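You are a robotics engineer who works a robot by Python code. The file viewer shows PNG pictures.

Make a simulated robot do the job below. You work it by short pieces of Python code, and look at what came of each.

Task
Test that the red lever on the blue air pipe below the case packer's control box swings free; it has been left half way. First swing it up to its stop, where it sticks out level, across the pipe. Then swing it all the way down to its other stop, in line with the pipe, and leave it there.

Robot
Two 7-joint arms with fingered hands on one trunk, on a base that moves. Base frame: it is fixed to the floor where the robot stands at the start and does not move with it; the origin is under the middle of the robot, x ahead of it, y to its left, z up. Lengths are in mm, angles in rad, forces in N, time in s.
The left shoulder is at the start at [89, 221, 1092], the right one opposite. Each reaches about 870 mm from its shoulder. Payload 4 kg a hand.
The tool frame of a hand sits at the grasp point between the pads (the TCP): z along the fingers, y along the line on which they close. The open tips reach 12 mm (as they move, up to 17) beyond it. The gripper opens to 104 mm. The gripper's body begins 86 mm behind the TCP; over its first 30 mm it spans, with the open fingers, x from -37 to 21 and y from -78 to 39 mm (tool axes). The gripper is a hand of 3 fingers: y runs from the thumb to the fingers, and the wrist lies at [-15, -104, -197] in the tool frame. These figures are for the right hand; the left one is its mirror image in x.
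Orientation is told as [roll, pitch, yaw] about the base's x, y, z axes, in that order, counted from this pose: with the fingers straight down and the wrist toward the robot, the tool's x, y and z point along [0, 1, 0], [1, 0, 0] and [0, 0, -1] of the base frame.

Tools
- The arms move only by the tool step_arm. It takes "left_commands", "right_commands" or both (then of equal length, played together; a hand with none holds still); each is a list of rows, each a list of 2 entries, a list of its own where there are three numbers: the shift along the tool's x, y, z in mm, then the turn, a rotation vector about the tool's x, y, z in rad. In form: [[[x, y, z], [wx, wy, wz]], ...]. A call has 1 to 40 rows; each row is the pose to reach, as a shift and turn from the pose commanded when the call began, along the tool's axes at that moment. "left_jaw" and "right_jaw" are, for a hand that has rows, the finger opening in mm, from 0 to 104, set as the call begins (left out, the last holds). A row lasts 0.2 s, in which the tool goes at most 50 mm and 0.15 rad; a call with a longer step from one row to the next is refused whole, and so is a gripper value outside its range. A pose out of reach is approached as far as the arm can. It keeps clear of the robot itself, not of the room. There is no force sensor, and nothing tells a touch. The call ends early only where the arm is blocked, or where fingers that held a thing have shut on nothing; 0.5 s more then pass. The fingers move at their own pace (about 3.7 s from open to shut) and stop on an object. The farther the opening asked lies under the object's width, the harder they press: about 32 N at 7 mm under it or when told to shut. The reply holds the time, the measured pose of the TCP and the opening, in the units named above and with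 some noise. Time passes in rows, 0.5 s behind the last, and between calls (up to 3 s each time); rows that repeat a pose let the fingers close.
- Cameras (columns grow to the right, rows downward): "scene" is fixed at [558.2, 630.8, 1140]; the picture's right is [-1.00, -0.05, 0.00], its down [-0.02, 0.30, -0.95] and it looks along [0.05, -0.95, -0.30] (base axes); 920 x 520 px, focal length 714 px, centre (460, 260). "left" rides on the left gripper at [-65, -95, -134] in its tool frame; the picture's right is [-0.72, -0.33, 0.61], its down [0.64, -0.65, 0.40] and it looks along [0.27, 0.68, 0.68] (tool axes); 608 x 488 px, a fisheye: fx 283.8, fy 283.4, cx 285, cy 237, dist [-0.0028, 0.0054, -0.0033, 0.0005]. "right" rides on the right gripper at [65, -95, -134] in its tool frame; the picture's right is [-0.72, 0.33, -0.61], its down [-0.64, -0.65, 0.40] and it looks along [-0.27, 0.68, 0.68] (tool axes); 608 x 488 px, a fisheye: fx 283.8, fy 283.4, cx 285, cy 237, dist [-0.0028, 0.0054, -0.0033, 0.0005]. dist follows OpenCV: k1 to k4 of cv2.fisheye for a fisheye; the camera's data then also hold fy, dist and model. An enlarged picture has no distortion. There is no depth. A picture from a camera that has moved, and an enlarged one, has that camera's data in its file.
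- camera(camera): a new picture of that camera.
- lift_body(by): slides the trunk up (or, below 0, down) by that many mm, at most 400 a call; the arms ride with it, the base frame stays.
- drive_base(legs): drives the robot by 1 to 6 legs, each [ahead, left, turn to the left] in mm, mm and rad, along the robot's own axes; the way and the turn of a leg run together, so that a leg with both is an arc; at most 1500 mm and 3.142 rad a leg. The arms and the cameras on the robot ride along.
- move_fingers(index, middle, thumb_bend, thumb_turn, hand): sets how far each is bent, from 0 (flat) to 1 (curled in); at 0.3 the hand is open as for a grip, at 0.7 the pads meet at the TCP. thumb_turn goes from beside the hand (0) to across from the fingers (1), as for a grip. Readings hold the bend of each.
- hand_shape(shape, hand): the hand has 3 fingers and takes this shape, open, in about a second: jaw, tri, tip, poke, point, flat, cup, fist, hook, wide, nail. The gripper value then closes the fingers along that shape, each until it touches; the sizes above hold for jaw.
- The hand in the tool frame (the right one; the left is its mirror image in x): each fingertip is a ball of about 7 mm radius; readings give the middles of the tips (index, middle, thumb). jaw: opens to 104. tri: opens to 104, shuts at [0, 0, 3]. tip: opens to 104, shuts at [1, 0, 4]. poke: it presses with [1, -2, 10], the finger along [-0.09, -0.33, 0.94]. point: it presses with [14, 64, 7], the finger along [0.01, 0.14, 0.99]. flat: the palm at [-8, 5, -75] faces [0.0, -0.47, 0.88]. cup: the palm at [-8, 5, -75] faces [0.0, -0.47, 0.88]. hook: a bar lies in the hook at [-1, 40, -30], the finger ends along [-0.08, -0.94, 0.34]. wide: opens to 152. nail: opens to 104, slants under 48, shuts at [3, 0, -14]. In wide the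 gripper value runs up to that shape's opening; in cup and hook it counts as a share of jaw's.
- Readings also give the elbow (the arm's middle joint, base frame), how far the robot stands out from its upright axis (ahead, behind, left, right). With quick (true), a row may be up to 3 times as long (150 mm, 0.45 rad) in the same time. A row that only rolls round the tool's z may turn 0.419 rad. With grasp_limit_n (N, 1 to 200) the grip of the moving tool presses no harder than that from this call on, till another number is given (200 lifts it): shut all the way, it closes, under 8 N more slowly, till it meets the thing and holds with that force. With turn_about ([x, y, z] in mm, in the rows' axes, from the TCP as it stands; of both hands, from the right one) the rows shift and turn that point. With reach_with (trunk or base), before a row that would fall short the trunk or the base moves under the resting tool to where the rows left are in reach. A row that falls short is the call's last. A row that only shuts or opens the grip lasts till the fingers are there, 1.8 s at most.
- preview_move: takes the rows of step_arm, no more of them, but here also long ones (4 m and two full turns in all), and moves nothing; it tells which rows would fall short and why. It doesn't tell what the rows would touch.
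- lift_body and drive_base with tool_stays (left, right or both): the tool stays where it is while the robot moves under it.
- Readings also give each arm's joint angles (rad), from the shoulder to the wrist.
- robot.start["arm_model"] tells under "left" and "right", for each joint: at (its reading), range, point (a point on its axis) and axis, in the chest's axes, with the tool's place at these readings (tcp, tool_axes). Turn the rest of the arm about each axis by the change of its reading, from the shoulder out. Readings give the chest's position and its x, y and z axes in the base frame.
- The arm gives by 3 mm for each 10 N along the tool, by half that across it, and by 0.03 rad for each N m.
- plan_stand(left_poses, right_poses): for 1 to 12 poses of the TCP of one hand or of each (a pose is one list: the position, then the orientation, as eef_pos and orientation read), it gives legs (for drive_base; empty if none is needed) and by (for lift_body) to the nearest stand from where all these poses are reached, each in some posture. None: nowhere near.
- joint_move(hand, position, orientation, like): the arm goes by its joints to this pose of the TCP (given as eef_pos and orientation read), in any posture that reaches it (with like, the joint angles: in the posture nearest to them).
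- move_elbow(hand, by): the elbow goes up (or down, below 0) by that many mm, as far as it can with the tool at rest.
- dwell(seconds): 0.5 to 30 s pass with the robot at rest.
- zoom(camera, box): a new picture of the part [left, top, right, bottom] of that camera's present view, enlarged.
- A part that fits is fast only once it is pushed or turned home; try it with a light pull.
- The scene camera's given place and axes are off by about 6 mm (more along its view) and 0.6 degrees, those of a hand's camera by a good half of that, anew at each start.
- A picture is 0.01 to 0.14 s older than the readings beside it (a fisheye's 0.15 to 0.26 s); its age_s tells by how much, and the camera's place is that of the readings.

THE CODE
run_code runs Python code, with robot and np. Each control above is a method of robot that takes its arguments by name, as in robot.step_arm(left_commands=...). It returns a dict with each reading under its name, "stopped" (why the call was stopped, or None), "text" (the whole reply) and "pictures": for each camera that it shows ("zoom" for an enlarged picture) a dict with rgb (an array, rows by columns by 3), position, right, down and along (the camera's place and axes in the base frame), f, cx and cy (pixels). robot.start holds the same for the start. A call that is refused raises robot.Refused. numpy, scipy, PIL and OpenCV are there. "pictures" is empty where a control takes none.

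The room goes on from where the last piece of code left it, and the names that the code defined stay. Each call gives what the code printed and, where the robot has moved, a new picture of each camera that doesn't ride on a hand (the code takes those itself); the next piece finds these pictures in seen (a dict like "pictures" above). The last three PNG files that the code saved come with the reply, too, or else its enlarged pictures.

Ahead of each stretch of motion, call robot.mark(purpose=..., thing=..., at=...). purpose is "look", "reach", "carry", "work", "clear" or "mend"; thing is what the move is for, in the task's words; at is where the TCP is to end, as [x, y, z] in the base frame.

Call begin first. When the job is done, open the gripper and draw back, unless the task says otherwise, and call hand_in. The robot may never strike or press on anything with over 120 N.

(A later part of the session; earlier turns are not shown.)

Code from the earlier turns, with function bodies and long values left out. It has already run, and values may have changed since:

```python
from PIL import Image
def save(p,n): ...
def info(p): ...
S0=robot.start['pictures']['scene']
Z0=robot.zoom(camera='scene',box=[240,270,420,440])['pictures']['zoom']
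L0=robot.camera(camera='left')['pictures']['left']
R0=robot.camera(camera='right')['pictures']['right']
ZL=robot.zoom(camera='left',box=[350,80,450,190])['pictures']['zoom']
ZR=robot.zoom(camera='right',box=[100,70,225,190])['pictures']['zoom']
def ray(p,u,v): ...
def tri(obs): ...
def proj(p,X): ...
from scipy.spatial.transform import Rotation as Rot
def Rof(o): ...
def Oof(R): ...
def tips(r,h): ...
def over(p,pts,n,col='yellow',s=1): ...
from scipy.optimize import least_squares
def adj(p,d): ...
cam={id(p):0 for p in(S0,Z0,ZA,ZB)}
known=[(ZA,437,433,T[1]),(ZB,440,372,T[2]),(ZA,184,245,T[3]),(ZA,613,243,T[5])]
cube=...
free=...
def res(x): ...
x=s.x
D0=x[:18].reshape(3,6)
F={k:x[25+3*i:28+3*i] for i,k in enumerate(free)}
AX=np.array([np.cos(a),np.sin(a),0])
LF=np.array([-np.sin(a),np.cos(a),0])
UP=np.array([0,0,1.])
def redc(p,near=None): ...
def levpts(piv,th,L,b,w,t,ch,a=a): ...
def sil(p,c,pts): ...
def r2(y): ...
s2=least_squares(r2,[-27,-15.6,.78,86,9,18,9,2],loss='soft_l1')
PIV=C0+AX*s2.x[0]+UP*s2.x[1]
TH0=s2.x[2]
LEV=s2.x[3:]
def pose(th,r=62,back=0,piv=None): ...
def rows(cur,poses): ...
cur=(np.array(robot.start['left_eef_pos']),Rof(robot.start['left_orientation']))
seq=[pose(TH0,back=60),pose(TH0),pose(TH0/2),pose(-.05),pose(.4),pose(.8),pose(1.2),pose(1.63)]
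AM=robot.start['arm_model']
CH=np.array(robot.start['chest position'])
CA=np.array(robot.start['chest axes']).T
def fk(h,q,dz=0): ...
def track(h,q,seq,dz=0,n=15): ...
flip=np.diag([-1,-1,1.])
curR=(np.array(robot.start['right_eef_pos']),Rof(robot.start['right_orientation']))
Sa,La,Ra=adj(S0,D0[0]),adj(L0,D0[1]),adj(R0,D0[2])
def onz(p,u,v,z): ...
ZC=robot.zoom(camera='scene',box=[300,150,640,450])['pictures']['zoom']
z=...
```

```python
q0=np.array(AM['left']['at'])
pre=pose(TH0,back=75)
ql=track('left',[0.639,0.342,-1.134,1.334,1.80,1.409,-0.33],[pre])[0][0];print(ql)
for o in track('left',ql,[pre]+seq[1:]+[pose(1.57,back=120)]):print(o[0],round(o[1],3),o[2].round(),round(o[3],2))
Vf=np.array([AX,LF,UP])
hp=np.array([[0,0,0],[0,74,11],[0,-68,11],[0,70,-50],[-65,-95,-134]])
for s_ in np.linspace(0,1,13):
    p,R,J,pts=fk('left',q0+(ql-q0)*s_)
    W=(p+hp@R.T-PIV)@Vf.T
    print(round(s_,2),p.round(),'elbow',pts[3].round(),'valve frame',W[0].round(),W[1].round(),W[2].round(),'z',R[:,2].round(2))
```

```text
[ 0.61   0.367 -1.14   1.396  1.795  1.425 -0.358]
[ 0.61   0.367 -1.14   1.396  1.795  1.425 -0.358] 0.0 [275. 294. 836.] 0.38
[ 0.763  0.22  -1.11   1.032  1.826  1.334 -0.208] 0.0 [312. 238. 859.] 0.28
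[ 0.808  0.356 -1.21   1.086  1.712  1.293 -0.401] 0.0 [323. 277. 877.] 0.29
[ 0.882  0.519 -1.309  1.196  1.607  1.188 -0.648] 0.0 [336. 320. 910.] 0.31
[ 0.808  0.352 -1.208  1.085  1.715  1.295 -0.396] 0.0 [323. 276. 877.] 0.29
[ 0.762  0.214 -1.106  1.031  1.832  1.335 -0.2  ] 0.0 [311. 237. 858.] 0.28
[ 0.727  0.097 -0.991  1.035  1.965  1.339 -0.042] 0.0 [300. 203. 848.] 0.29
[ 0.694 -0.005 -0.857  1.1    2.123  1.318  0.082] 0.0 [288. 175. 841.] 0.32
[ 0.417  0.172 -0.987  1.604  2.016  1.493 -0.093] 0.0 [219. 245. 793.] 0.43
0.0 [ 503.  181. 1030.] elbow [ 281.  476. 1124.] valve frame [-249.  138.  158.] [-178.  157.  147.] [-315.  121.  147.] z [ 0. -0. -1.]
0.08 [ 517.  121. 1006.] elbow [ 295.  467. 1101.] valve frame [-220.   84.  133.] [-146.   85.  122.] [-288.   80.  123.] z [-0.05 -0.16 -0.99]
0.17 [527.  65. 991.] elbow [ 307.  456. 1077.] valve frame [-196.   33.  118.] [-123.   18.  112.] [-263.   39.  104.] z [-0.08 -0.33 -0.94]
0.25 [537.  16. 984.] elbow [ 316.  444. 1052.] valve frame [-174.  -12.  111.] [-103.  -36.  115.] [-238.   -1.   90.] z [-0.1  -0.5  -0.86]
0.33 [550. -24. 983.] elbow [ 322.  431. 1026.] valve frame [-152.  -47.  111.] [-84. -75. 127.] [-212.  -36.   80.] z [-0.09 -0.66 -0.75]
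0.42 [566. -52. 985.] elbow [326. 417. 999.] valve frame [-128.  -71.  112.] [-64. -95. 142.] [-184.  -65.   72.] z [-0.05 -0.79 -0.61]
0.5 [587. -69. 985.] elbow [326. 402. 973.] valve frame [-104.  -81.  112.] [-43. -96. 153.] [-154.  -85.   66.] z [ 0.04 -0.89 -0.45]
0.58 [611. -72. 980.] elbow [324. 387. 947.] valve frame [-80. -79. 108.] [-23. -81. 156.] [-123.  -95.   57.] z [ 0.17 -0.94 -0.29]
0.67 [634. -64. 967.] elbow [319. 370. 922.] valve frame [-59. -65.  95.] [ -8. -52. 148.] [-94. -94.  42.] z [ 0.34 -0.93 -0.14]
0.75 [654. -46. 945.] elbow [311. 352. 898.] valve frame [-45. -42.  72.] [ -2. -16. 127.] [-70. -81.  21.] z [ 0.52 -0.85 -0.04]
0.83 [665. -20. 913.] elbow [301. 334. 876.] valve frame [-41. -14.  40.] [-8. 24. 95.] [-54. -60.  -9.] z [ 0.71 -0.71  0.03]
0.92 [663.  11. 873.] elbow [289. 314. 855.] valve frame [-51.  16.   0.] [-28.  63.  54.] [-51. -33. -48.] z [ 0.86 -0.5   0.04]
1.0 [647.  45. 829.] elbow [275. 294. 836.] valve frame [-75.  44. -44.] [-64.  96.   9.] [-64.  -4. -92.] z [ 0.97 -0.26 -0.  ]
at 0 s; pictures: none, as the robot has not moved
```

```python
def nullmove(h,q,by,dz=0):
    q=np.array(q,float);p,R,J,pts=fk(h,q,dz);zt=pts[3][2]+by
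    for i in range(400):
        P_,RR,J,pts=fk(h,q,dz)
        if abs(pts[3][2]-zt)<1.5:break
        n=np.linalg.svd(J)[2][-1];g=fk(h,q+1e-3*n,dz)[3][3][2]-pts[3][2]
        e=np.r_[(p-P_)/300,Rot.from_matrix(R@RR.T).as_rotvec()]
        q=q+.01*n*np.sign(g*(zt-pts[3][2]))+np.linalg.pinv(J)@e
    return q
def lin(a_,b_,n):
    w=Rot.from_matrix(b_[1]@a_[1].T).as_rotvec()
    return [(a_[0]+(b_[0]-a_[0])*s_,Rot.from_rotvec(w*s_).as_matrix()@a_[1]) for s_ in np.linspace(0,1,n+1)[1:]]
tr=track('left',q0,lin(cur,pre,14),n=3)
for o in tr:print(o[0],o[2].round())
for by in(60,100,140):
    print(by);qq=nullmove('left',tr[-1][0],by)
    for o in track('left',qq,[seq[1],seq[3],seq[5],seq[7],pose(1.57,back=100)]):print(o[0],round(o[1],3),o[2].round())
```

```text
[ 1.159  1.27  -0.703  2.269  1.135 -1.548  1.246] [ 277.  480. 1110.]
[ 1.094  1.261 -0.721  2.323  0.975 -1.482  1.352] [ 275.  483. 1095.]
[ 1.027  1.237 -0.75   2.364  0.788 -1.435  1.46 ] [ 274.  483. 1077.]
[ 0.959  1.198 -0.788  2.39   0.579 -1.405  1.565] [ 275.  480. 1055.]
[ 0.89   1.144 -0.834  2.395  0.355 -1.387  1.661] [ 276.  475. 1029.]
[ 0.821  1.078 -0.884  2.377  0.124 -1.372  1.749] [ 276.  467. 1001.]
[ 0.757  1.005 -0.933  2.336 -0.106 -1.353  1.835] [274. 456. 972.]
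[ 0.699  0.926 -0.979  2.27  -0.329 -1.331  1.928] [271. 442. 943.]
[ 0.652  0.844 -1.02   2.181 -0.542 -1.31   2.034] [268. 426. 916.]
[ 0.617  0.76  -1.054  2.07  -0.741 -1.297  2.158] [265. 407. 893.]
[ 0.596  0.672 -1.085  1.937 -0.924 -1.3    2.299] [265. 385. 873.]
[ 0.59   0.58  -1.112  1.783 -1.087 -1.325  2.453] [266. 359. 858.]
[ 0.598  0.482 -1.136  1.605 -1.225 -1.371  2.615] [271. 330. 846.]
[ 0.619  0.372 -1.154  1.396 -1.335 -1.436  2.786] [277. 295. 838.]
60
[ 0.953  0.278 -1.467  1.036 -0.968 -1.526  3.002] 0.02 [348. 241. 902.]
[ 1.131  0.531 -1.741  1.197 -1.183 -1.441  2.549] 0.0 [373. 305. 969.]
[ 0.945  0.273 -1.449  1.035 -0.974 -1.521  3.002] 0.025 [346. 240. 900.]
[ 0.571 -0.14  -0.605  1.095 -1.287 -1.151  3.002] 0.147 [254. 147. 823.]
[ 0.261 -0.034 -0.729  1.525 -1.363 -1.211  2.975] 0.0 [172. 189. 775.]
100
[ 0.976  0.281 -1.508  1.036 -0.927 -1.546  3.002] 0.036 [352. 240. 908.]
[ 1.159  0.525 -1.791  1.196 -1.142 -1.468  2.561] 0.0 [377. 302. 976.]
[ 0.961  0.275 -1.479  1.035 -0.945 -1.535  3.002] 0.036 [349. 239. 904.]
[ 0.573 -0.138 -0.61   1.095 -1.281 -1.155  3.002] 0.148 [255. 147. 824.]
[ 0.264 -0.03  -0.733  1.525 -1.359 -1.216  2.976] 0.0 [173. 190. 776.]
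140
[ 0.977  0.281 -1.51   1.036 -0.926 -1.547  3.002] 0.036 [352. 240. 908.]
[ 1.16   0.525 -1.792  1.196 -1.141 -1.469  2.561] 0.0 [377. 302. 976.]
[ 0.962  0.275 -1.48   1.035 -0.944 -1.535  3.002] 0.036 [349. 239. 904.]
[ 0.573 -0.137 -0.61   1.095 -1.281 -1.155  3.002] 0.148 [255. 147. 824.]
[ 0.264 -0.03  -0.733  1.525 -1.359 -1.216  2.976] 0.0 [173. 190. 776.]
at 0 s; pictures: none, as the robot has not moved
```

```python
import time
N=16
def plan(wp,wr):
    def rj(y):
        Q=np.vstack([q0,y.reshape(N,7)]);Fk=[fk('left',q) for q in Q]
        r=[];Jm=np.zeros((N*13+6,(N+1)*7))
        for i in range(N):
            r+=list(Q[i+1]-Q[i]);Jm[i*13:i*13+7,i*7:i*7+7]=-np.eye(7);Jm[i*13:i*13+7,i*7+7:i*7+14]=np.eye(7)
            W=np.diag([wp]*3+[wr]*3)
            r+=list(W@np.r_[(Fk[i+1][0]-Fk[i][0])/300,Rot.from_matrix(Fk[i+1][1]@Fk[i][1].T).as_rotvec()])
            Jm[i*13+7:i*13+13,i*7:i*7+7]=-W@Fk[i][2];Jm[i*13+7:i*13+13,i*7+7:i*7+14]=W@Fk[i+1][2]
        r+=list(100*np.r_[(Fk[-1][0]-pre[0])/300,Rot.from_matrix(Fk[-1][1]@pre[1].T).as_rotvec()]);Jm[-6:,-7:]=100*Fk[-1][2]
        return np.array(r),Jm[:,7:]
    y=(q0+np.outer(np.linspace(0,1,N+1)[1:],ql-q0)).ravel()
    for it in range(60):
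        r,Jm=rj(y);y=y-.4*np.linalg.solve(Jm.T@Jm+.05*np.eye(len(y)),Jm.T@r)
    return y.reshape(N,7)
Q=plan(6,1)
path=[fk('left',q)[:2] for q in Q];pp=cur;tl=0;ta=0
for q,(p,R) in zip(Q,path):
    W=(p+hp@R.T-PIV)@Vf.T;d=np.linalg.norm(p-pp[0]);an=Rot.from_matrix(R@pp[1].T).magnitude();pp=(p,R);tl+=d;ta+=an
    pts=fk('left',q)[3]
    print(q.round(2),p.round(),'el',pts[3].round(),'wr',pts[5].round(),'maxAX',W[:,0].max().round(),round(d),round(an,3))
print(tl,np.linalg.norm(pre[0]-cur[0]),ta,Rot.from_matrix(pre[1]@cur[1].T).magnitude())
for o in track('left',q0,path+seq[1:],n=4)[-8:]:print(o[0],round(o[1],3),o[2].round())
print(robot.preview_move(left_commands=rows(cur,path+seq[1:]))['text'])
```

```text
[ 1.1   1.26 -0.61  2.22  1.23 -1.52  1.1 ] [ 513.  172. 1018.] el [ 274.  483. 1100.] wr [ 403.  209. 1208.] maxAX -163.0 15 0.112
[ 0.97  1.24 -0.54  2.22  1.18 -1.4   1.04] [ 524.  163. 1005.] el [ 266.  488. 1074.] wr [ 408.  223. 1187.] maxAX -150.0 19 0.113
[ 0.85  1.21 -0.47  2.22  1.14 -1.28  0.97] [534. 154. 992.] el [ 257.  491. 1046.] wr [ 414.  236. 1162.] maxAX -137.0 19 0.115
[ 0.72  1.16 -0.41  2.21  1.09 -1.14  0.9 ] [544. 145. 979.] el [ 247.  491. 1015.] wr [ 420.  248. 1134.] maxAX -125.0 19 0.118
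[ 0.61  1.1  -0.36  2.19  1.04 -1.01  0.83] [554. 136. 966.] el [235. 488. 983.] wr [ 425.  258. 1102.] maxAX -115.0 18 0.123
[ 0.5   1.02 -0.32  2.16  0.99 -0.87  0.75] [564. 128. 954.] el [221. 480. 948.] wr [ 429.  266. 1067.] maxAX -105.0 18 0.127
[ 0.4   0.93 -0.3   2.13  0.94 -0.72  0.67] [573. 119. 941.] el [206. 466. 912.] wr [ 432.  270. 1028.] maxAX -96.0 18 0.132
[ 0.32  0.82 -0.28  2.09  0.9  -0.57  0.58] [582. 111. 928.] el [190. 445. 876.] wr [434. 268. 987.] maxAX -89.0 18 0.135
[ 0.25  0.7  -0.28  2.04  0.86 -0.42  0.49] [591. 103. 915.] el [174. 419. 844.] wr [434. 259. 945.] maxAX -83.0 18 0.138
[ 0.19  0.57 -0.29  1.98  0.82 -0.26  0.4 ] [600.  95. 903.] el [159. 387. 815.] wr [433. 243. 903.] maxAX -78.0 17 0.14
[ 0.15  0.44 -0.3   1.91  0.79 -0.1   0.31] [608.  86. 890.] el [146. 350. 792.] wr [431. 221. 865.] maxAX -74.0 17 0.143
[ 0.11  0.3  -0.31  1.83  0.76  0.05  0.22] [617.  78. 878.] el [136. 310. 776.] wr [430. 191. 830.] maxAX -71.0 17 0.145
[ 0.1   0.17 -0.32  1.74  0.73  0.21  0.14] [625.  70. 865.] el [130. 268. 766.] wr [429. 157. 800.] maxAX -68.0 17 0.148
[ 0.09  0.04 -0.32  1.63  0.71  0.38  0.06] [632.  62. 853.] el [128. 226. 763.] wr [430. 118. 775.] maxAX -67.0 17 0.15
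[ 0.11 -0.1  -0.3   1.51  0.69  0.54 -0.01] [640.  53. 841.] el [131. 184. 766.] wr [434.  77. 757.] maxAX -65.0 17 0.151
[ 0.15 -0.22 -0.26  1.37  0.67  0.71 -0.08] [647.  45. 829.] el [140. 145. 775.] wr [440.  35. 744.] maxAX -64.0 16 0.151
279.36890700267526 279.1024161439734 2.1425300937550666 1.6378516520748125
[ 0.111 -0.401 -0.     1.373  0.12   0.615  0.263] 0.078 [128.  99. 789.]
[ 0.442 -0.401  0.152  1.015  0.213  0.731  0.208] 0.002 [210.  93. 819.]
[ 0.428 -0.255  0.048  1.067  0.057  0.716  0.133] 0.0 [218. 134. 806.]
[ 0.425 -0.082 -0.076  1.175 -0.117  0.637  0.059] 0.0 [226. 185. 799.]
[ 0.428 -0.259  0.05   1.065  0.06   0.717  0.135] 0.0 [217. 133. 806.]
[ 0.442 -0.401  0.154  1.014  0.224  0.73   0.209] 0.013 [210.  93. 819.]
[ 0.434 -0.401  0.121  1.035  0.598  0.71   0.16 ] 0.204 [208.  93. 818.]
[ 0.421 -0.401 -0.024  1.111  1.182  0.75   0.008] 0.277 [203.  90. 817.]
every row is in reach
left fingertips at the last pose, as now bent (base frame): [[725.0, 36.0, 815.0], [725.0, 35.0, 798.0], [694.0, -77.0, 816.0]]
at 0 s; pictures: scene
```

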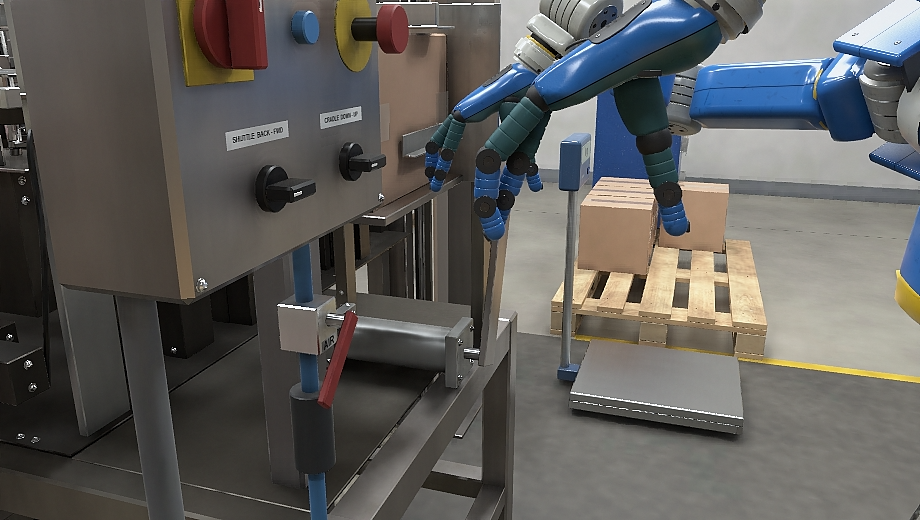

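```python
def mkpath(dev,n=20,ease=False):
    w=Rot.from_matrix(pre[1]@cur[1].T).as_rotvec();out=[]
    for s_ in np.linspace(0,1,n+1)[1:]:
        if ease:s_=s_-.35*np.sin(2*np.pi*s_)/(2*np.pi)
        R=Rot.from_rotvec(np.array(dev)*np.sin(np.pi*s_)).as_matrix()@Rot.from_rotvec(w*s_).as_matrix()@cur[1]
        out.append((cur[0]+(pre[0]-cur[0])*s_-AX*15*np.sin(np.pi*s_),R))
    return out
mid=lin(cur,pre,2)[0];print('dev of planned',Rot.from_matrix(path[7][1]@mid[1].T).as_rotvec())
t0=time.time();outs=[]
for dx in(-.9,-.6,-.3,0):
  for dy in(-.3,0,.3,.6):
    for dz_ in(-.9,-.7,-.5):
        pa=mkpath([dx,dy,dz_],14);ta=sum(Rot.from_matrix(b_[1]@a_[1].T).magnitude() for a_,b_ in zip([cur]+pa,pa))
        if ta>2.75:continue
        tr=track('left',q0,pa,n=1);t2=track('left',tr[-1][0],[seq[1],seq[3],seq[5],seq[7]],n=3)
        print((dx,dy,dz_),round(ta,2),tr[-1][0].round(2),'end',t2[-1][0].round(2),round(t2[-1][1],2),'minsv',round(min(o[3] for o in tr),2))
print(time.time()-t0)
```

```text
dev of planned [-0.081 -0.029 -0.617]
(-0.9, -0.3, -0.5) 2.72 [ 0.11 -0.4   0.06  1.38 -0.02  0.61  0.35] end [ 0.39 -0.4   0.15  1.2   0.96  0.61  0.01] 0.6 minsv 0.24
(-0.9, 0, -0.5) 2.7 [ 0.11 -0.4   0.06  1.38 -0.02  0.61  0.35] end [ 0.39 -0.4   0.15  1.2   0.96  0.61  0.01] 0.6 minsv 0.14
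(-0.6, -0.3, -0.7) 2.59 [ 0.13 -0.28 -0.19  1.37  0.54  0.67 -0.  ] end [ 0.42 -0.4   0.01  1.12  1.14  0.73  0.01] 0.33 minsv 0.18
(-0.6, -0.3, -0.5) 2.36 [ 0.11 -0.4   0.12  1.39 -0.13  0.6   0.43] end [ 0.39 -0.4   0.18  1.22  0.93  0.59  0.02] 0.64 minsv 0.27
(-0.6, 0, -0.7) 2.55 [ 0.44  0.26 -0.89  1.39  1.56  1.22 -0.38] end [ 0.59 -0.12 -0.65  1.09  1.9   1.18  0.01] 0.0 minsv 0.08
(-0.6, 0, -0.5) 2.33 [ 0.12 -0.4   0.15  1.39 -0.19  0.6   0.47] end [ 0.38 -0.4   0.19  1.23  0.91  0.58  0.02] 0.67 minsv 0.21
(-0.6, 0.3, -0.7) 2.62 [ 0.13 -0.4   0.24  1.42 -0.39  0.6   0.6 ] end [ 0.38 -0.4   0.23  1.26  0.85  0.55  0.02] 0.75 minsv 0.1
(-0.6, 0.3, -0.5) 2.42 [ 0.14 -0.4   0.32  1.45 -0.55  0.61  0.7 ] end [ 0.38 -0.4   0.25  1.29  0.81  0.53  0.02] 0.81 minsv 0.18
(-0.6, 0.6, -0.5) 2.62 [ 0.2  -0.07 -0.43  1.38 -2.17 -0.82  2.91] end [ 0.46 -0.37 -0.24  1.09 -1.7  -0.9   3.  ] 0.12 minsv 0.19
(-0.3, -0.3, -0.9) 2.66 [ 0.14 -0.4   0.29  1.44  2.65 -0.61 -2.48] end [ 0.58 -0.4   0.73  2.05  2.86 -0.26 -2.83] 2.05 minsv 0.04
(-0.3, -0.3, -0.7) 2.38 [ 0.11 -0.4  -0.04  1.37  0.21  0.62  0.2 ] end [ 0.4  -0.4   0.1   1.17  1.02  0.65  0.01] 0.51 minsv 0.22
(-0.3, -0.3, -0.5) 2.12 [ 0.12 -0.4   0.16  1.4  -0.23  0.6   0.49] end [ 0.38 -0.4   0.2   1.24  0.9   0.58  0.02] 0.68 minsv 0.3
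(-0.3, 0, -0.9) 2.59 [ 0.31  0.12 -0.67  1.38  1.31  1.02 -0.35] end [ 0.51 -0.25 -0.44  1.09  1.67  1.03 -0.02] 0.0 minsv 0.1
(-0.3, 0, -0.7) 2.31 [ 0.11 -0.4  -0.02  1.37  0.15  0.62  0.24] end [ 0.4  -0.4   0.12  1.18  1.    0.64  0.01] 0.53 minsv 0.1
(-0.3, 0, -0.5) 2.07 [ 0.12 -0.4   0.21  1.41 -0.32  0.6   0.55] end [ 0.38 -0.4   0.22  1.25  0.87  0.56  0.02] 0.73 minsv 0.26
(-0.3, 0.3, -0.9) 2.64 [ 0.11 -0.4   0.12  1.39 -0.14  0.6   0.43] end [ 0.39 -0.4   0.18  1.22  0.93  0.59  0.02] 0.64 minsv 0.11
(-0.3, 0.3, -0.7) 2.36 [ 0.13 -0.4   0.24  1.42 -0.39  0.6   0.6 ] end [ 0.38 -0.4   0.23  1.26  0.85  0.55  0.02] 0.75 minsv 0.17
(-0.3, 0.3, -0.5) 2.13 [ 0.15 -0.4   0.34  1.46 -0.59  0.61  0.72] end [ 0.38 -0.4   0.26  1.29  0.8   0.52  0.02] 0.82 minsv 0.19
(-0.3, 0.6, -0.7) 2.54 [ 0.1  -0.4   0.01  1.38  0.08  0.61  0.29] end [ 0.39 -0.4   0.13  1.19  0.98  0.63  0.01] 0.56 minsv 0.21
(-0.3, 0.6, -0.5) 2.33 [ 0.22 -0.04 -0.47  1.38 -2.1  -0.85  2.88] end [ 0.46 -0.36 -0.27  1.09 -1.67 -0.91  3.  ] 0.12 minsv 0.22
(0, -0.3, -0.9) 2.59 [ 0.58  0.35 -1.1   1.4   1.75  1.39 -0.37] end [ 0.68 -0.02 -0.83  1.1   2.09  1.3   0.07] 0.0 minsv 0.06
(0, -0.3, -0.7) 2.31 [ 0.11 -0.4   0.03  1.37  0.05  0.61  0.31] end [ 0.39 -0.4   0.14  1.19  0.97  0.62  0.01] 0.57 minsv 0.26
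(0, -0.3, -0.5) 2.06 [ 0.12 -0.4   0.21  1.41 -0.32  0.6   0.55] end [ 0.38 -0.4   0.21  1.25  0.87  0.56  0.02] 0.72 minsv 0.31
(0, 0, -0.9) 2.5 [ 0.37  0.19 -0.77  1.39  1.43  1.12 -0.37] end [ 0.55 -0.18 -0.54  1.09  1.78  1.11 -0.01] 0.0 minsv 0.06
(0, 0, -0.7) 2.21 [ 0.11 -0.4   0.08  1.38 -0.05  0.61  0.38] end [ 0.39 -0.4   0.16  1.21  0.95  0.61  0.01] 0.61 minsv 0.2
(0, 0, -0.5) 1.95 [ 0.13 -0.4   0.26  1.43 -0.44  0.6   0.63] end [ 0.38 -0.4   0.24  1.27  0.84  0.54  0.02] 0.77 minsv 0.25
(0, 0.3, -0.9) 2.53 [ 0.12 -0.4   0.15  1.4  -0.2   0.6   0.48] end [ 0.38 -0.4   0.19  1.23  0.91  0.58  0.02] 0.67 minsv 0.16
(0, 0.3, -0.7) 2.23 [ 0.14 -0.4   0.28  1.43 -0.46  0.61  0.65] end [ 0.38 -0.4   0.24  1.27  0.83  0.54  0.02] 0.78 minsv 0.23
(0, 0.3, -0.5) 1.97 [ 1.7  -0.4   2.57  1.46 -0.81  2.01  1.15] end [ 2.24 -0.4   2.57  2.08 -1.15  0.83  1.83] 2.16 minsv 0.21
(0, 0.6, -0.9) 2.68 [ 0.18 -0.4   0.44  1.49 -0.77  0.63  0.83] end [ 0.38 -0.4   0.29  1.32  0.76  0.5   0.02] 0.88 minsv 0.21
(0, 0.6, -0.7) 2.39 [ 0.27  0.05 -0.58  1.38 -1.94 -0.95  2.82] end [ 0.48 -0.3  -0.36  1.09 -1.56 -0.98  3.  ] 0.12 minsv 0.23
(0, 0.6, -0.5) 2.14 [ 0.24  0.01 -0.53  1.38 -2.01 -0.91  2.84] end [ 0.47 -0.32 -0.32  1.09 -1.61 -0.95  3.  ] 0.12 minsv 0.24
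1.324695110321045
at 0 s; pictures: none, as the robot has not moved
```

```python
sw=[pose(TH0),pose(.4),pose(-.05),pose(.4),pose(.8)]+[pose(t) for t in np.arange(1.0,2.45,.1)]
import re
for dev in([0,0,0],[0,.3,0],[0,0,-.2],[0,-.3,-.2],[0,0,-.3],[0,-.3,-.35],[0,0,-.4],[0,0,-.5],[0,-.2,-.5],[0,0,-.6],[0,-.2,-.6],[0,0,-.7],[0,-.2,-.8],[0,0,-.9]):
    t=robot.preview_move(left_commands=rows(cur,mkpath(dev,20)+sw))['text'].split('\n')[0]
    m=re.search(r'\(row (\d+):(.*?);(.*?);',t)
    print(dev, (round(1.0+.1*(int(m.group(1))-26),2),m.group(1),m.group(2),m.group(3)) if m else t)
```

```text
[0, 0, 0] (1.2, '28', ' joint 7 at its end (1 is at the shoulder)', ' short by 6.0 mm and 0.087 rad')
[0, 0.3, 0] (1.2, '28', ' joint 7 at its end (1 is at the shoulder)', ' short by 6.0 mm and 0.087 rad')
[0, 0, -0.2] (1.2, '28', ' joint 7 at its end (1 is at the shoulder)', ' short by 6.0 mm and 0.087 rad')
[0, -0.3, -0.2] (1.2, '28', ' joint 7 at its end (1 is at the shoulder)', ' short by 6.0 mm and 0.087 rad')
[0, 0, -0.3] (1.2, '28', ' joint 7 at its end (1 is at the shoulder)', ' short by 6.0 mm and 0.087 rad')
[0, -0.3, -0.35] (1.2, '28', ' joint 7 at its end (1 is at the shoulder)', ' short by 5.0 mm and 0.087 rad')
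[0, 0, -0.4] (1.2, '28', ' joint 7 at its end (1 is at the shoulder)', ' short by 6.0 mm and 0.087 rad')
[0, 0, -0.5] (1.2, '28', ' joint 7 at its end (1 is at the shoulder)', ' short by 6.0 mm and 0.087 rad')
[0, -0.2, -0.5] (1.2, '28', ' joint 7 at its end (1 is at the shoulder)', ' short by 5.0 mm and 0.087 rad')
[0, 0, -0.6] (1.2, '28', ' joint 7 at its end (1 is at the shoulder)', ' short by 6.0 mm and 0.087 rad')
[0, -0.2, -0.6] (1.2, '28', ' joint 7 at its end (1 is at the shoulder)', ' short by 6.0 mm and 0.087 rad')
[0, 0, -0.7] (1.2, '28', ' joint 7 at its end (1 is at the shoulder)', ' short by 6.0 mm and 0.087 rad')
[0, -0.2, -0.8] every row is in reach
[0, 0, -0.9] every row is in reach
at 0 s; pictures: scene
```

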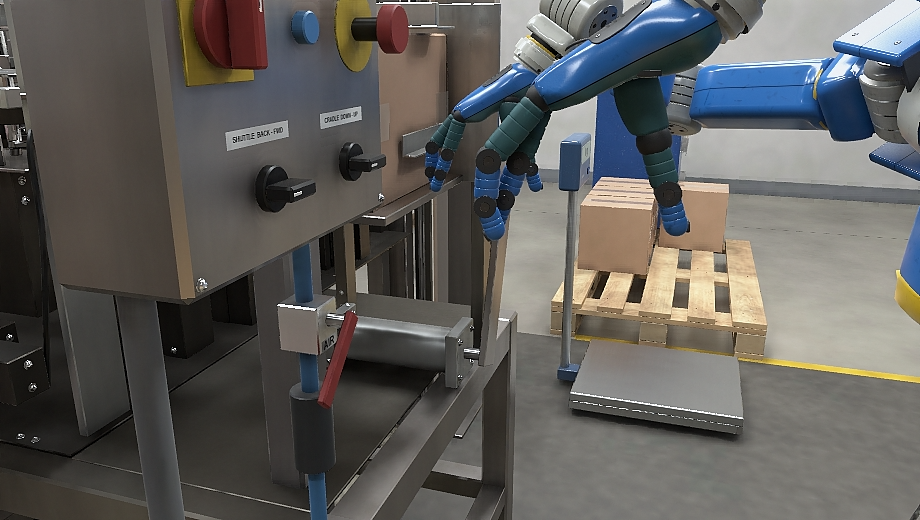

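```python
base=lin(cur,pre,16)
ss=np.array([0]+[np.linalg.norm(p-cur[0])/np.linalg.norm(pre[0]-cur[0]) for p,R in path]);ss[-1]=1
wv=Rot.from_matrix(pre[1]@cur[1].T).as_rotvec()
dv=np.array([[0,0,0]]+[Rot.from_matrix(R@(Rot.from_rotvec(wv*s_).as_matrix()@cur[1]).T).as_rotvec() for (p,R),s_ in zip(path,ss[1:])]);dv[-1]=0
from scipy.interpolate import CubicSpline
cs=CubicSpline(ss,dv)
def mk2(k,n=20):
    return [(cur[0]+(pre[0]-cur[0])*s_-AX*10*np.sin(np.pi*s_),Rot.from_rotvec(k*cs(s_)).as_matrix()@Rot.from_rotvec(wv*s_).as_matrix()@cur[1]) for s_ in np.linspace(0,1,n+1)[1:]]
def steps(c,pa): return np.array([[np.linalg.norm(b_[0]-a_[0]),Rot.from_matrix(b_[1]@a_[1].T).magnitude()] for a_,b_ in zip([c]+pa,pa)])
for k in(.85,.92,1,1.1,1.2,1.3):
    pa=mk2(k);print(k,steps(cur,pa).sum(0),steps(cur,pa).max(0),robot.preview_move(left_commands=rows(cur,pa+sw))['text'][:70])
e1=np.array([892-302,361-512.]);e1/=np.linalg.norm(e1);e2=np.array([-e1[1],e1[0]]);c0=np.array([302,512.])-50*e1-50*e2
def dtab(X): return np.linalg.norm([min((X[:2]-c0)@e1,0),min((X[:2]-c0)@e2,0),max(X[2]-850,0)])
pts=fk('left',q0)[3];SH=pts[1];lu=np.linalg.norm(pts[3]-pts[1]);lf_=np.linalg.norm(pts[5]-pts[3]);print(lu,lf_)
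for p,R in mk2(1.2)+seq[1:]:
    W=p+R@[15,-104,-197];d=np.linalg.norm(W-SH);u=(W-SH)/d;al=(lu**2-lf_**2+d*d)/(2*d);rr=np.sqrt(lu**2-al**2)
    b1=np.cross(UP,u);b1/=np.linalg.norm(b1);b2=np.cross(u,b1)
    E=[SH+al*u+rr*(np.cos(t)*b1+np.sin(t)*b2) for t in np.linspace(-1.5,1.5,61)];e=min(E,key=dtab)
    H=(p+hp@R.T-PIV)@Vf.T
    print(W.round(),e.round(),round(dtab(e)),'hand front',H[H[:,0].argmax()].round(),'cam',(p+R@[-65,-95,-134]).round())
```

```text
0.85 [279.656   2.016] [14.963  0.116] left hand would fall short: row 28, 29, 30, 31, 32, 33, 34, 35, 36, 37
0.92 [279.656   2.074] [14.963  0.122] left hand would fall short: row 28, 29, 30, 31, 32, 33, 34, 35, 36, 37
1 [279.656   2.143] [14.963  0.13 ] every row is in reach
left fingertips at the last pose, as now bent (b
1.1 [279.656   2.234] [14.963  0.14 ] every row is in reach
left fingertips at the last pose, as now bent (b
1.2 [279.656   2.328] [14.963  0.15 ] every row is in reach
left fingertips at the last pose, as now bent (b
1.3 [279.656   2.425] [14.963  0.161] every row is in reach
left fingertips at the last pose, as now bent (b
321.36894250751857 321.40774055627963
[ 404.  213. 1210.] [328. 374. 942.] 121 hand front [-165.  147.  137.] cam [ 408.  128. 1153.]
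[ 408.  225. 1194.] [314. 384. 931.] 108 hand front [-157.  136.  130.] cam [ 407.  137. 1143.]
[ 413.  237. 1177.] [296. 402. 927.] 96 hand front [-150.  127.  123.] cam [ 408.  146. 1131.]
[ 417.  249. 1158.] [280. 408. 914.] 85 hand front [-143.  118.  117.] cam [ 409.  155. 1118.]
[ 422.  260. 1136.] [263. 412. 902.] 77 hand front [-136.  109.  111.] cam [ 410.  164. 1103.]
[ 427.  270. 1112.] [244. 425. 898.] 69 hand front [-129.  101.  106.] cam [ 412.  172. 1085.]
[ 432.  278. 1086.] [226. 435. 895.] 63 hand front [-123.   94.  102.] cam [ 414.  180. 1066.]
[ 436.  285. 1057.] [210. 433. 883.] 63 hand front [-116.   89.   98.] cam [ 416.  186. 1044.]
[ 439.  289. 1025.] [195. 439. 881.] 67 hand front [-111.   85.   95.] cam [ 418.  189. 1020.]
[441. 288. 992.] [183. 443. 879.] 73 hand front [-105.   82.   91.] cam [420. 188. 994.]
[442. 284. 958.] [177. 453. 888.] 78 hand front [-100.   81.   87.] cam [422. 184. 967.]
[441. 274. 923.] [176. 453. 888.] 79 hand front [-94.  82.  83.] cam [424. 175. 940.]
[439. 260. 890.] [186. 457. 897.] 75 hand front [-90.  83.  77.] cam [426. 161. 914.]
[437. 240. 858.] [198. 451. 896.] 68 hand front [-85.  85.  71.] cam [429. 143. 889.]
[434. 215. 829.] [209. 437. 887.] 63 hand front [-81.  88.  63.] cam [433. 120. 867.]
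[431. 185. 803.] [232. 423. 887.] 65 hand front [-77.  91.  54.] cam [439.  94. 848.]
[430. 151. 781.] [259. 401. 888.] 78 hand front [-74.  93.  44.] cam [447.  64. 832.]
[431. 114. 764.] [279. 372. 882.] 97 hand front [-70.  95.  33.] cam [458.  33. 820.]
[434.  75. 752.] [298. 337. 878.] 123 hand front [-67.  96.  21.] cam [471.   1. 812.]
[440.  35. 745.] [315. 299. 878.] 156 hand front [-64.  -4. -92.] cam [489. -30. 807.]
[513.  15. 745.] [339. 242. 892.] 207 hand front [ 11.  -4. -92.] cam [561. -49. 807.]
[526.  64. 747.] [333. 277. 892.] 175 hand front [11. 86. 45.] cam [569. -20. 786.]
[539. 113. 773.] [323. 317. 894.] 141 hand front [ 11.  65. -65.] cam [579.  19. 778.]
[526.  63. 747.] [333. 276. 892.] 176 hand front [11. 86. 44.] cam [569. -21. 786.]
[512.  13. 745.] [335. 241. 887.] 208 hand front [11. 96.  7.] cam [561. -50. 809.]
[500. -33. 763.] [342. 214. 895.] 233 hand front [ 11.  91. -31.] cam [556. -69. 841.]
[490. -71. 802.] [344. 198. 899.] 248 hand front [ 11.  70. -66.] cam [555. -74. 881.]
at 0 s; pictures: scene
```

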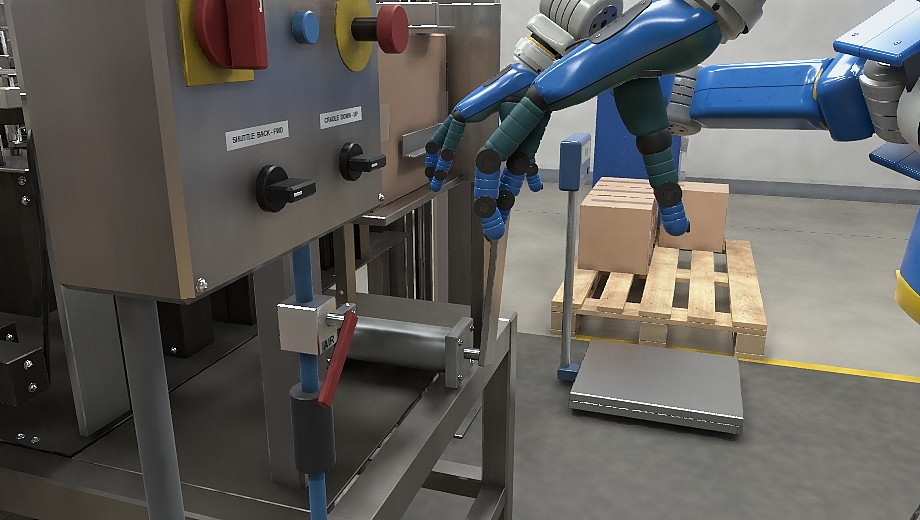

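```python
ZT=robot.zoom(camera='right',box=[50,0,130,60])['pictures']['zoom'];save(ZT,'zt.png');info(ZT)
ZU=robot.zoom(camera='left',box=[205,205,285,285])['pictures']['zoom'];save(ZU,'zu.png');info(ZU)
ZV=robot.zoom(camera='left',box=[220,330,430,488])['pictures']['zoom'];save(ZV,'zv.png');info(ZV)
```

```text
{'position': array([ 485.1, -133.4, 1113.4]), 'right': array([ 0.325, -0.72 ,  0.613]), 'down': array([-0.653, -0.639, -0.405]), 'along': array([ 0.684, -0.269, -0.678]), 'f': 426.6, 'cx': 914.7, 'cy': 914.7, 'age_s': 0.221}
{'position': array([ 410.4,  116.1, 1161.8]), 'right': array([-0.327, -0.719, -0.613]), 'down': array([-0.653,  0.641, -0.404]), 'along': array([ 0.683,  0.268, -0.679]), 'f': 2079.7, 'cx': 607.8, 'cy': 241.9, 'age_s': 0.166}
{'position': array([ 410.4,  116.1, 1161.8]), 'right': array([-0.327, -0.719, -0.613]), 'down': array([-0.653,  0.641, -0.404]), 'along': array([ 0.683,  0.268, -0.679]), 'f': 531.6, 'cx': 172.8, 'cy': -164.4, 'age_s': 0.166}
at 0 s; pictures: zt.png, zu.png, zv.png
```

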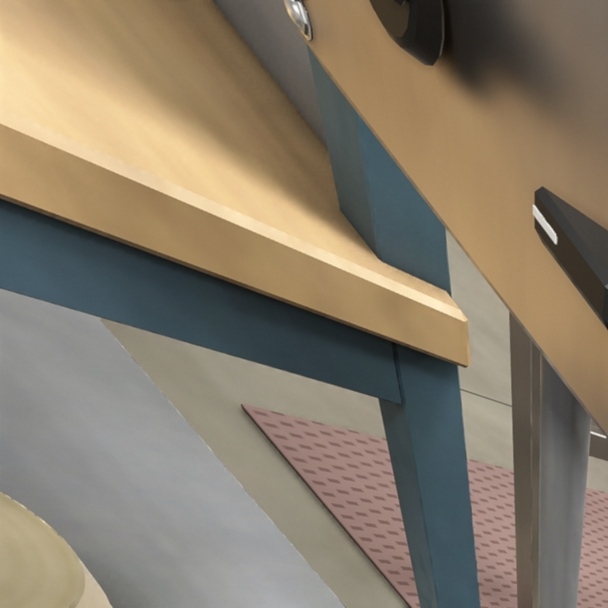

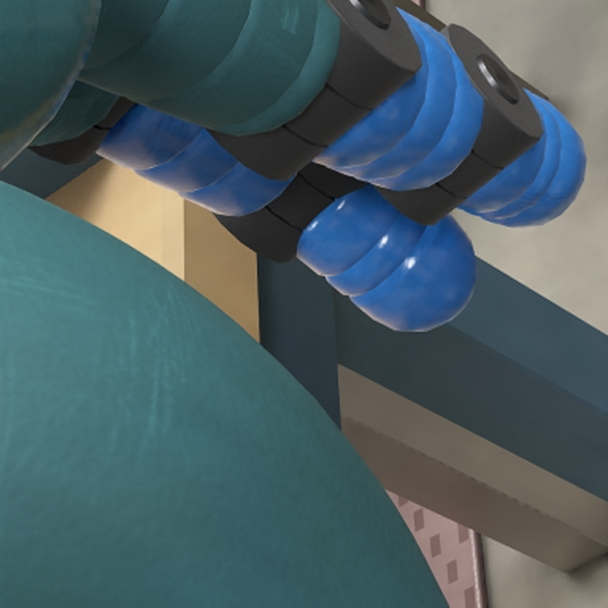

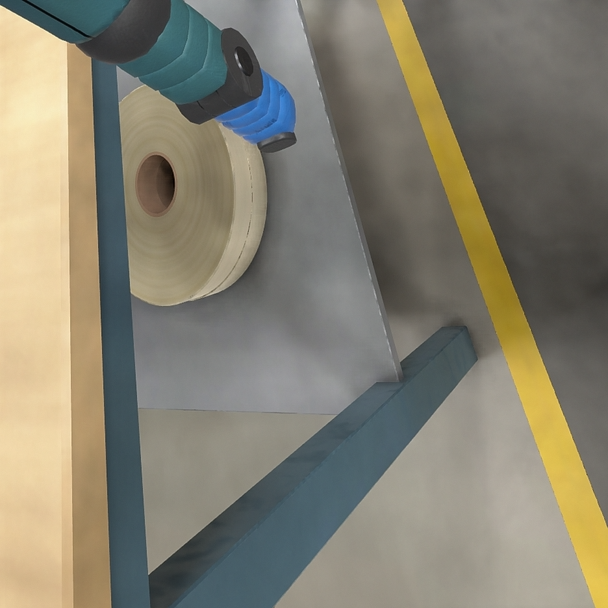

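```python
Ta,Ua,Va=adj(ZT,D0[2]),adj(ZU,D0[1]),adj(ZV,D0[1])
o1,d1=ray(Ua,184,240);_,d2=ray(Va,73,600);nL=np.cross(d1,d2)
E_=[]
for uv in((2,146),(466,321)):
    o,d=ray(Ta,*uv);X=o+d*((o1-o)@nL)/(d@nL);E_.append(X);print(X)
zt=np.mean([e[2] for e in E_]);print(onz(Va,73,600,zt),onz(Va,68,50,zt),onz(Ua,184,240,zt))
print('near foot',onz(Va,477,360,0),onz(Va,467,326,0),onz(Va,443,326,0))
```

```text
[731.912 383.535 841.309]
[893.246 318.798 860.752]
[355.473 473.702 851.03 ] [616.511 402.365 851.03 ] [828.986 346.768 851.03 ]
near foot [288.42  509.548   0.   ] [325.164 497.282   0.   ] [336.084 532.711   0.   ]
at 0 s; pictures: none, as the robot has not moved
```

```python
pre=pose(TH0,back=55)
pa=mk2(1.17,22)
print(steps(cur,pa).max(0))
t=robot.preview_move(left_commands=rows(cur,pa+seq[1:]))['text'];print(t)
assert t.startswith('every row')
robot.mark(purpose='reach',thing='red lever on the blue air pipe',at=[float(v) for v in pose(TH0)[0]])
r=robot.step_arm(left_commands=rows(cur,pa),left_jaw=48);print(r['text'])
cmd=pre;print(pre[0],Oof(pre[1]))
L1=robot.camera(camera='left')['pictures']['left']
over(L1,list(levpts(PIV,TH0,*LEV))+list(tips(r,'left')),'l1.png',s=2)
```

```text
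[14.233  0.134]
every row is in reach
left fingertips at the last pose, as now bent (base frame): [[725.0, 36.0, 815.0], [725.0, 35.0, 798.0], [694.0, -77.0, 816.0]]
t: 5.5
left_eef_pos: [665.4, 39.6, 828.2]
left_orientation: [-1.571, -0.791, 1.316]
left_opening: 47.6
left_shape: jaw
left_bend: [0.52, 0.52, 0.5, 1.0]
left_fingertips: [[-6.0, 31.0, 4.5], [11.2, 30.7, 4.3], [-0.9, -31.8, 3.5]]
left_joint angles: [0.298, 0.0, -0.522, 1.312, 1.134, 0.916, -0.283]
left_elbow: [189.5, 201.2, 779.7]
right_eef_pos: [578.2, -198.1, 978.1]
right_orientation: [0.001, 0.003, -0.001]
right_opening: 103.6
right_shape: jaw
right_bend: [0.3, 0.3, 0.3, 0.97]
right_fingertips: [[6.2, 58.4, 2.6], [-10.4, 59.3, 4.2], [0.0, -58.3, 2.0]]
right_joint angles: [1.038, 1.101, -0.62, 2.007, -2.091, 1.597, -2.187]
right_elbow: [307.1, -457.4, 1059.6]
left joints allow a turn about the tool's z of: [6.283, -0.349]
trunk travel left (down, up): [-494.0, 446.0]
robot x, y, heading: [-2.6, 2.1, -0.003]
stands out: [688.0, 332.0, 293.0, 537.0]
chest position: [2.8, -1.4, 1078.2]
chest axes: [[1.0, 0.0, -0.0023], [0.0, 1.0, 0.0011], [0.0023, -0.0011, 1.0]]
[666.301  39.781 828.897] [-1.571 -0.788  1.312]
at 5 s; pictures: scene, l1.png
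```

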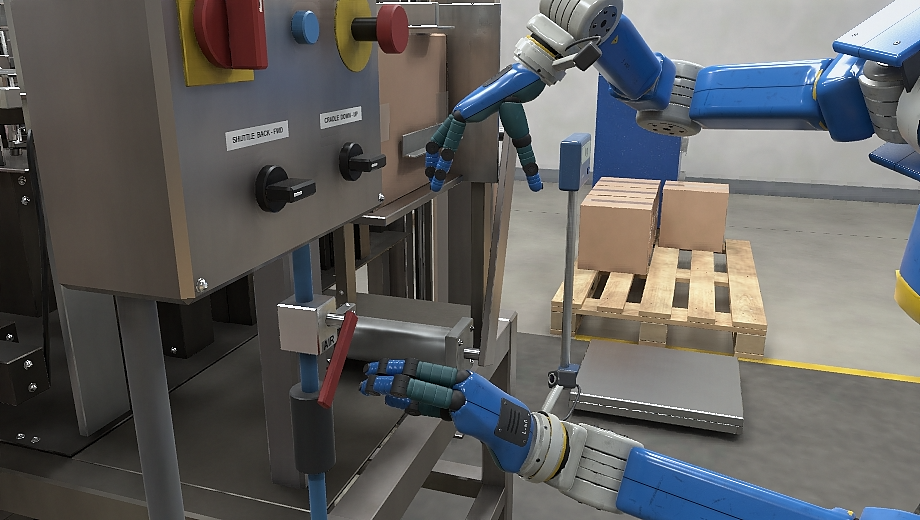

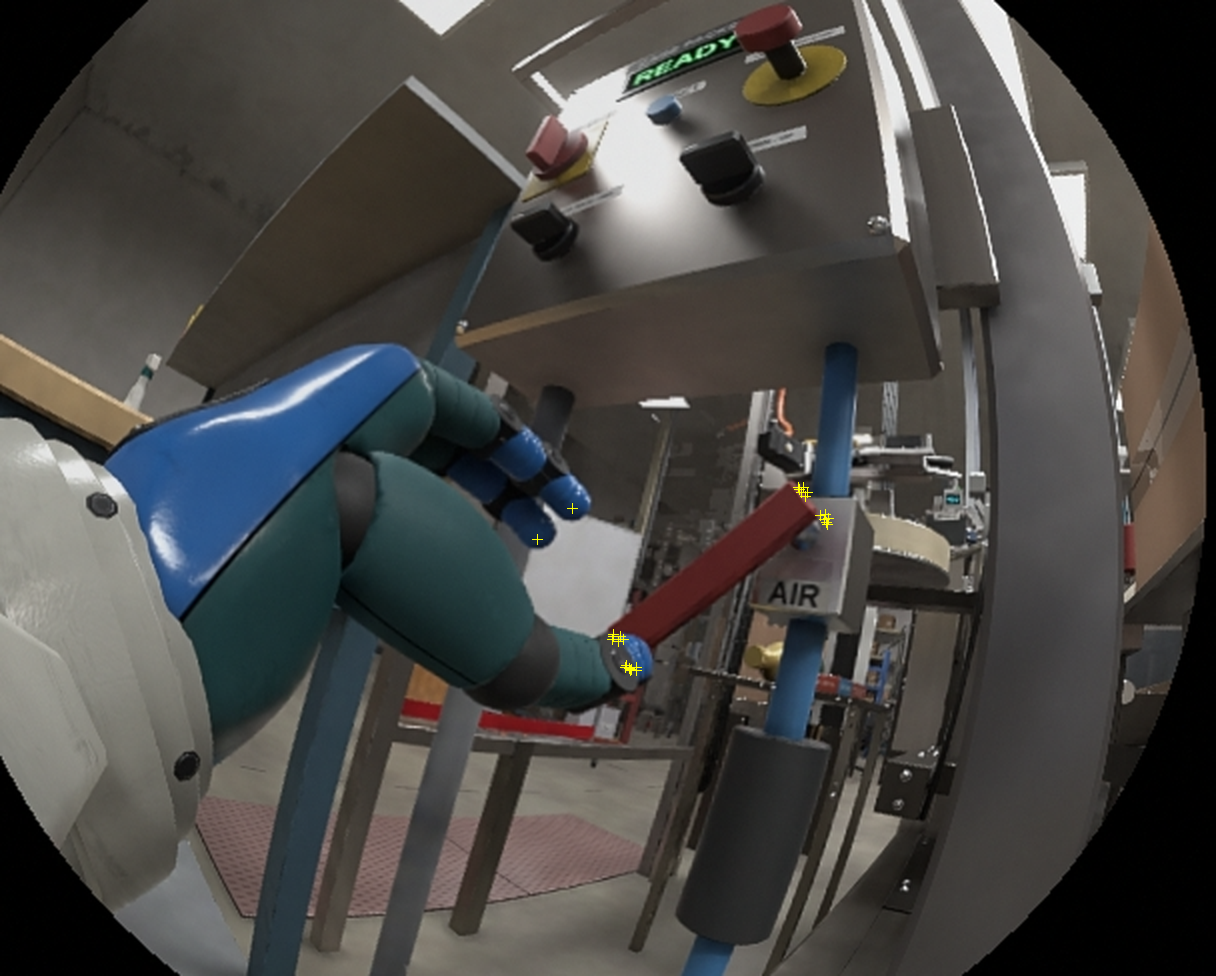

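```python
r1=r
print(robot.preview_move(left_commands=rows(cmd,sw))['text'])
T1=tips(r1,'left')
ZL1=robot.zoom(camera='left',box=[240,200,450,380])['pictures']['zoom']
ZS1=robot.zoom(camera='scene',box=[265,285,455,425])['pictures']['zoom']
ZR1=robot.zoom(camera='right',box=[50,70,225,220])['pictures']['zoom']
Rl0=Rof(robot.start['left_orientation'])
def adjL(p,d,rr):
    M=Rof(rr['left_orientation'])@Rl0.T;return adj(p,np.r_[M@d[:3],M@d[3:]])
over(adjL(ZL1,D0[1],r1),list(T1)+[PIV],'zl1.png');over(adj(ZS1,D0[0]),list(T1)+[PIV],'zs1.png');over(adj(ZR1,D0[2]),list(T1)+[PIV],'zr1.png')
info(ZL1);info(ZS1);info(ZR1)
```

```text
every row is in reach
left fingertips at the last pose, as now bent (base frame): [[706.0, -37.0, 813.0], [703.0, -49.0, 802.0], [693.0, -82.0, 856.0]]
{'position': array([507.4, -36.1, 806.9]), 'right': array([ 0.407, -0.872,  0.274]), 'down': array([ 0.39 , -0.105, -0.915]), 'along': array([0.826, 0.479, 0.297]), 'f': 669.8, 'cx': 117.4, 'cy': 140.7, 'age_s': 0.172}
{'position': array([ 558.2,  630.8, 1140. ]), 'right': array([-0.999, -0.051,  0.   ]), 'down': array([-0.015,  0.301, -0.954]), 'along': array([ 0.048, -0.952, -0.301]), 'f': 2653.3, 'cx': 831.4, 'cy': -92.9, 'age_s': 0.021}
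{'position': array([ 484. , -134.6, 1113.7]), 'right': array([ 0.327, -0.721,  0.611]), 'down': array([-0.654, -0.64 , -0.404]), 'along': array([ 0.682, -0.268, -0.68 ]), 'f': 552.1, 'cx': 726.5, 'cy': 579.2, 'age_s': 0.227}
at 5 s; pictures: scene, zl1.png, zs1.png, zr1.png
```

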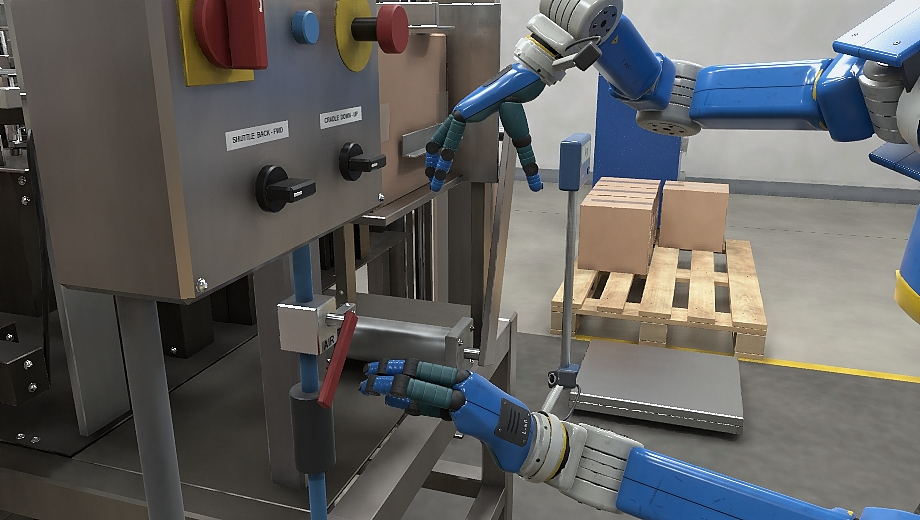

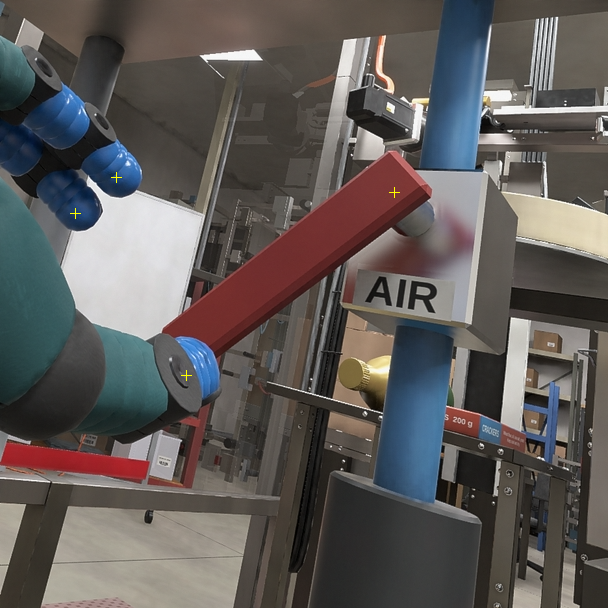

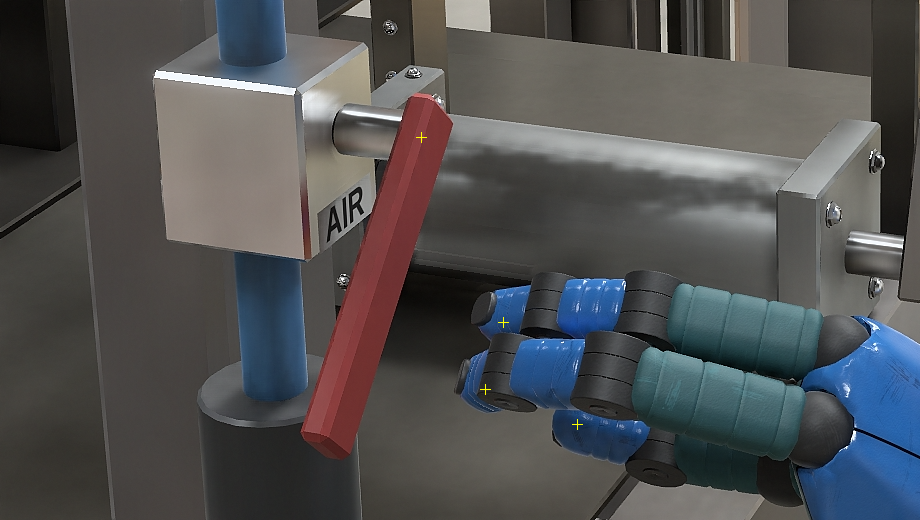

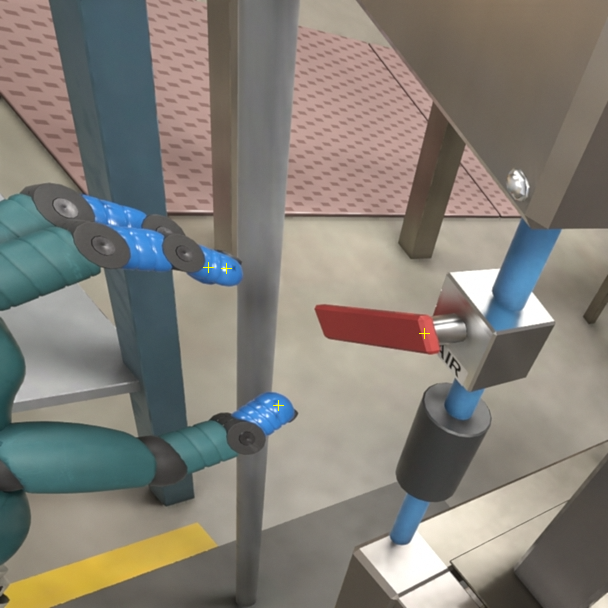

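```python
cam.update({id(ZS1):0,id(ZR1):2,id(ZL1):3,id(L1):3})
M1=Rof(r1['left_orientation'])@Rl0.T
cube2={k:list(v) for k,v in cube.items()}
for k,uv in{(0,-1,0):(486,171),(0,-1,1):(469,325),(0,1,1):(342,307),(1,-1,1):(503,354),(1,-1,0):(518,219)}.items():cube2[k].append((ZL1,*uv))
known2=known+[(ZS1,502,315,T1[0]),(ZS1,578,432,T1[2]),(ZR1,226,270,T1[0]),(ZR1,279,408,T1[2]),(ZL1,117,174,T1[0]),(ZL1,76,208,T1[1])]
cZL1=redc(ZL1);cZL1=cZL1[(cZL1[:,1]<325)&((cZL1[:,0]<335)|(cZL1[:,1]<205))][::5]
sv=[(p,redc(p)[::6]) for p in(Z0,ZL,ZR,ZR1)]+[(ZL1,cZL1)]
stem=[(ZS1,347,128),(ZL1,416,215),(ZR,373,340),(Z0,459,152)]
scr={'sR':free['sR']+[(L1,439,112.5)],'sL':free['sL']+[(L1,231,163.5)]}
def res2(x):
    D=x[:18].reshape(3,6);r=[]
    r+=list(D[0]/[5,7,5,.008,.008,.008]);r+=list(D[1]/[3,3,3,.005,.005,.005]);r+=list(D[2]/[3,3,3,.005,.005,.005])
    e=x[39:45];r+=list(e/[.7,.7,.7,.003,.003,.003]);e2_=x[45:51];r+=list(e2_/[.7,.7,.7,.003,.003,.003])
    def A(p):
        i=cam[id(p)]
        return adj(p,np.r_[M1@D[1,:3],M1@D[1,3:]]+e) if i==3 else adj(p,D[i]+(e2_ if p is ZR1 else 0))
    for p,u,v,X in known2:r+=list((proj(A(p),X)-[u,v])/(1.3*p['f']/((X-p['position'])@p['along'])))
    c=x[18:21];a,w,dp,h=x[21:25];ax=np.array([np.cos(a),np.sin(a),0]);lf=np.array([-np.sin(a),np.cos(a),0])
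    for k,o in cube2.items():
        X=c+ax*dp*k[0]+lf*w/2*k[1]-UP*h*k[2]
        for p,u,v in o:r+=list((proj(A(p),X)-[u,v])/1.7)
    for i,o in enumerate(scr.values()):
        for p,u,v in o:r+=list((proj(A(p),x[25+3*i:28+3*i])-[u,v])/1)
    y=x[31:39];pts=levpts(c+ax*y[0]+UP*y[1],*y[2:],a=a)
    for p,cc in sv:r+=list(sil(A(p),cc,pts)/4)
    for p,u,v in stem:r+=list((proj(A(p),c+UP*y[1])-[u,v])/2.5)
    return np.array(r)
s3=least_squares(res2,np.r_[x[:25],F['sR'],F['sL'],s2.x,np.zeros(12)],x_scale='jac',max_nfev=25);x3=s3.x
sd=np.sqrt(np.diag(np.linalg.pinv(s3.jac.T@s3.jac)))
print(s3.cost,x3[:18].reshape(3,6),x3[18:25],sd[18:25],x3[31:39],sep='\n')
a3=x3[21];AX3=np.array([np.cos(a3),np.sin(a3),0]);PIV3=x3[18:21]+AX3*x3[31]+UP*x3[32];print(PIV3,PIV,(PIV3-PIV)@Vf.T)
```

```text
39.96908661403156
[[ 4.213  6.304  2.019 -0.006  0.004  0.006]
 [-3.358  0.509 -0.126 -0.003 -0.001 -0.   ]
 [-1.091  2.169 -4.009  0.001  0.001 -0.   ]]
[731.964 -22.092 889.368  -0.261  37.799  43.829  47.816]
[0.67  0.711 0.589 0.004 0.325 0.411 0.357]
[-25.164 -16.798   0.781  86.353   8.619  16.541   7.608   1.353]
[707.65  -15.606 872.57 ] [708.242 -16.778 872.612] [-0.871  0.982 -0.042]
at 5 s; pictures: none, as the robot has not moved
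```

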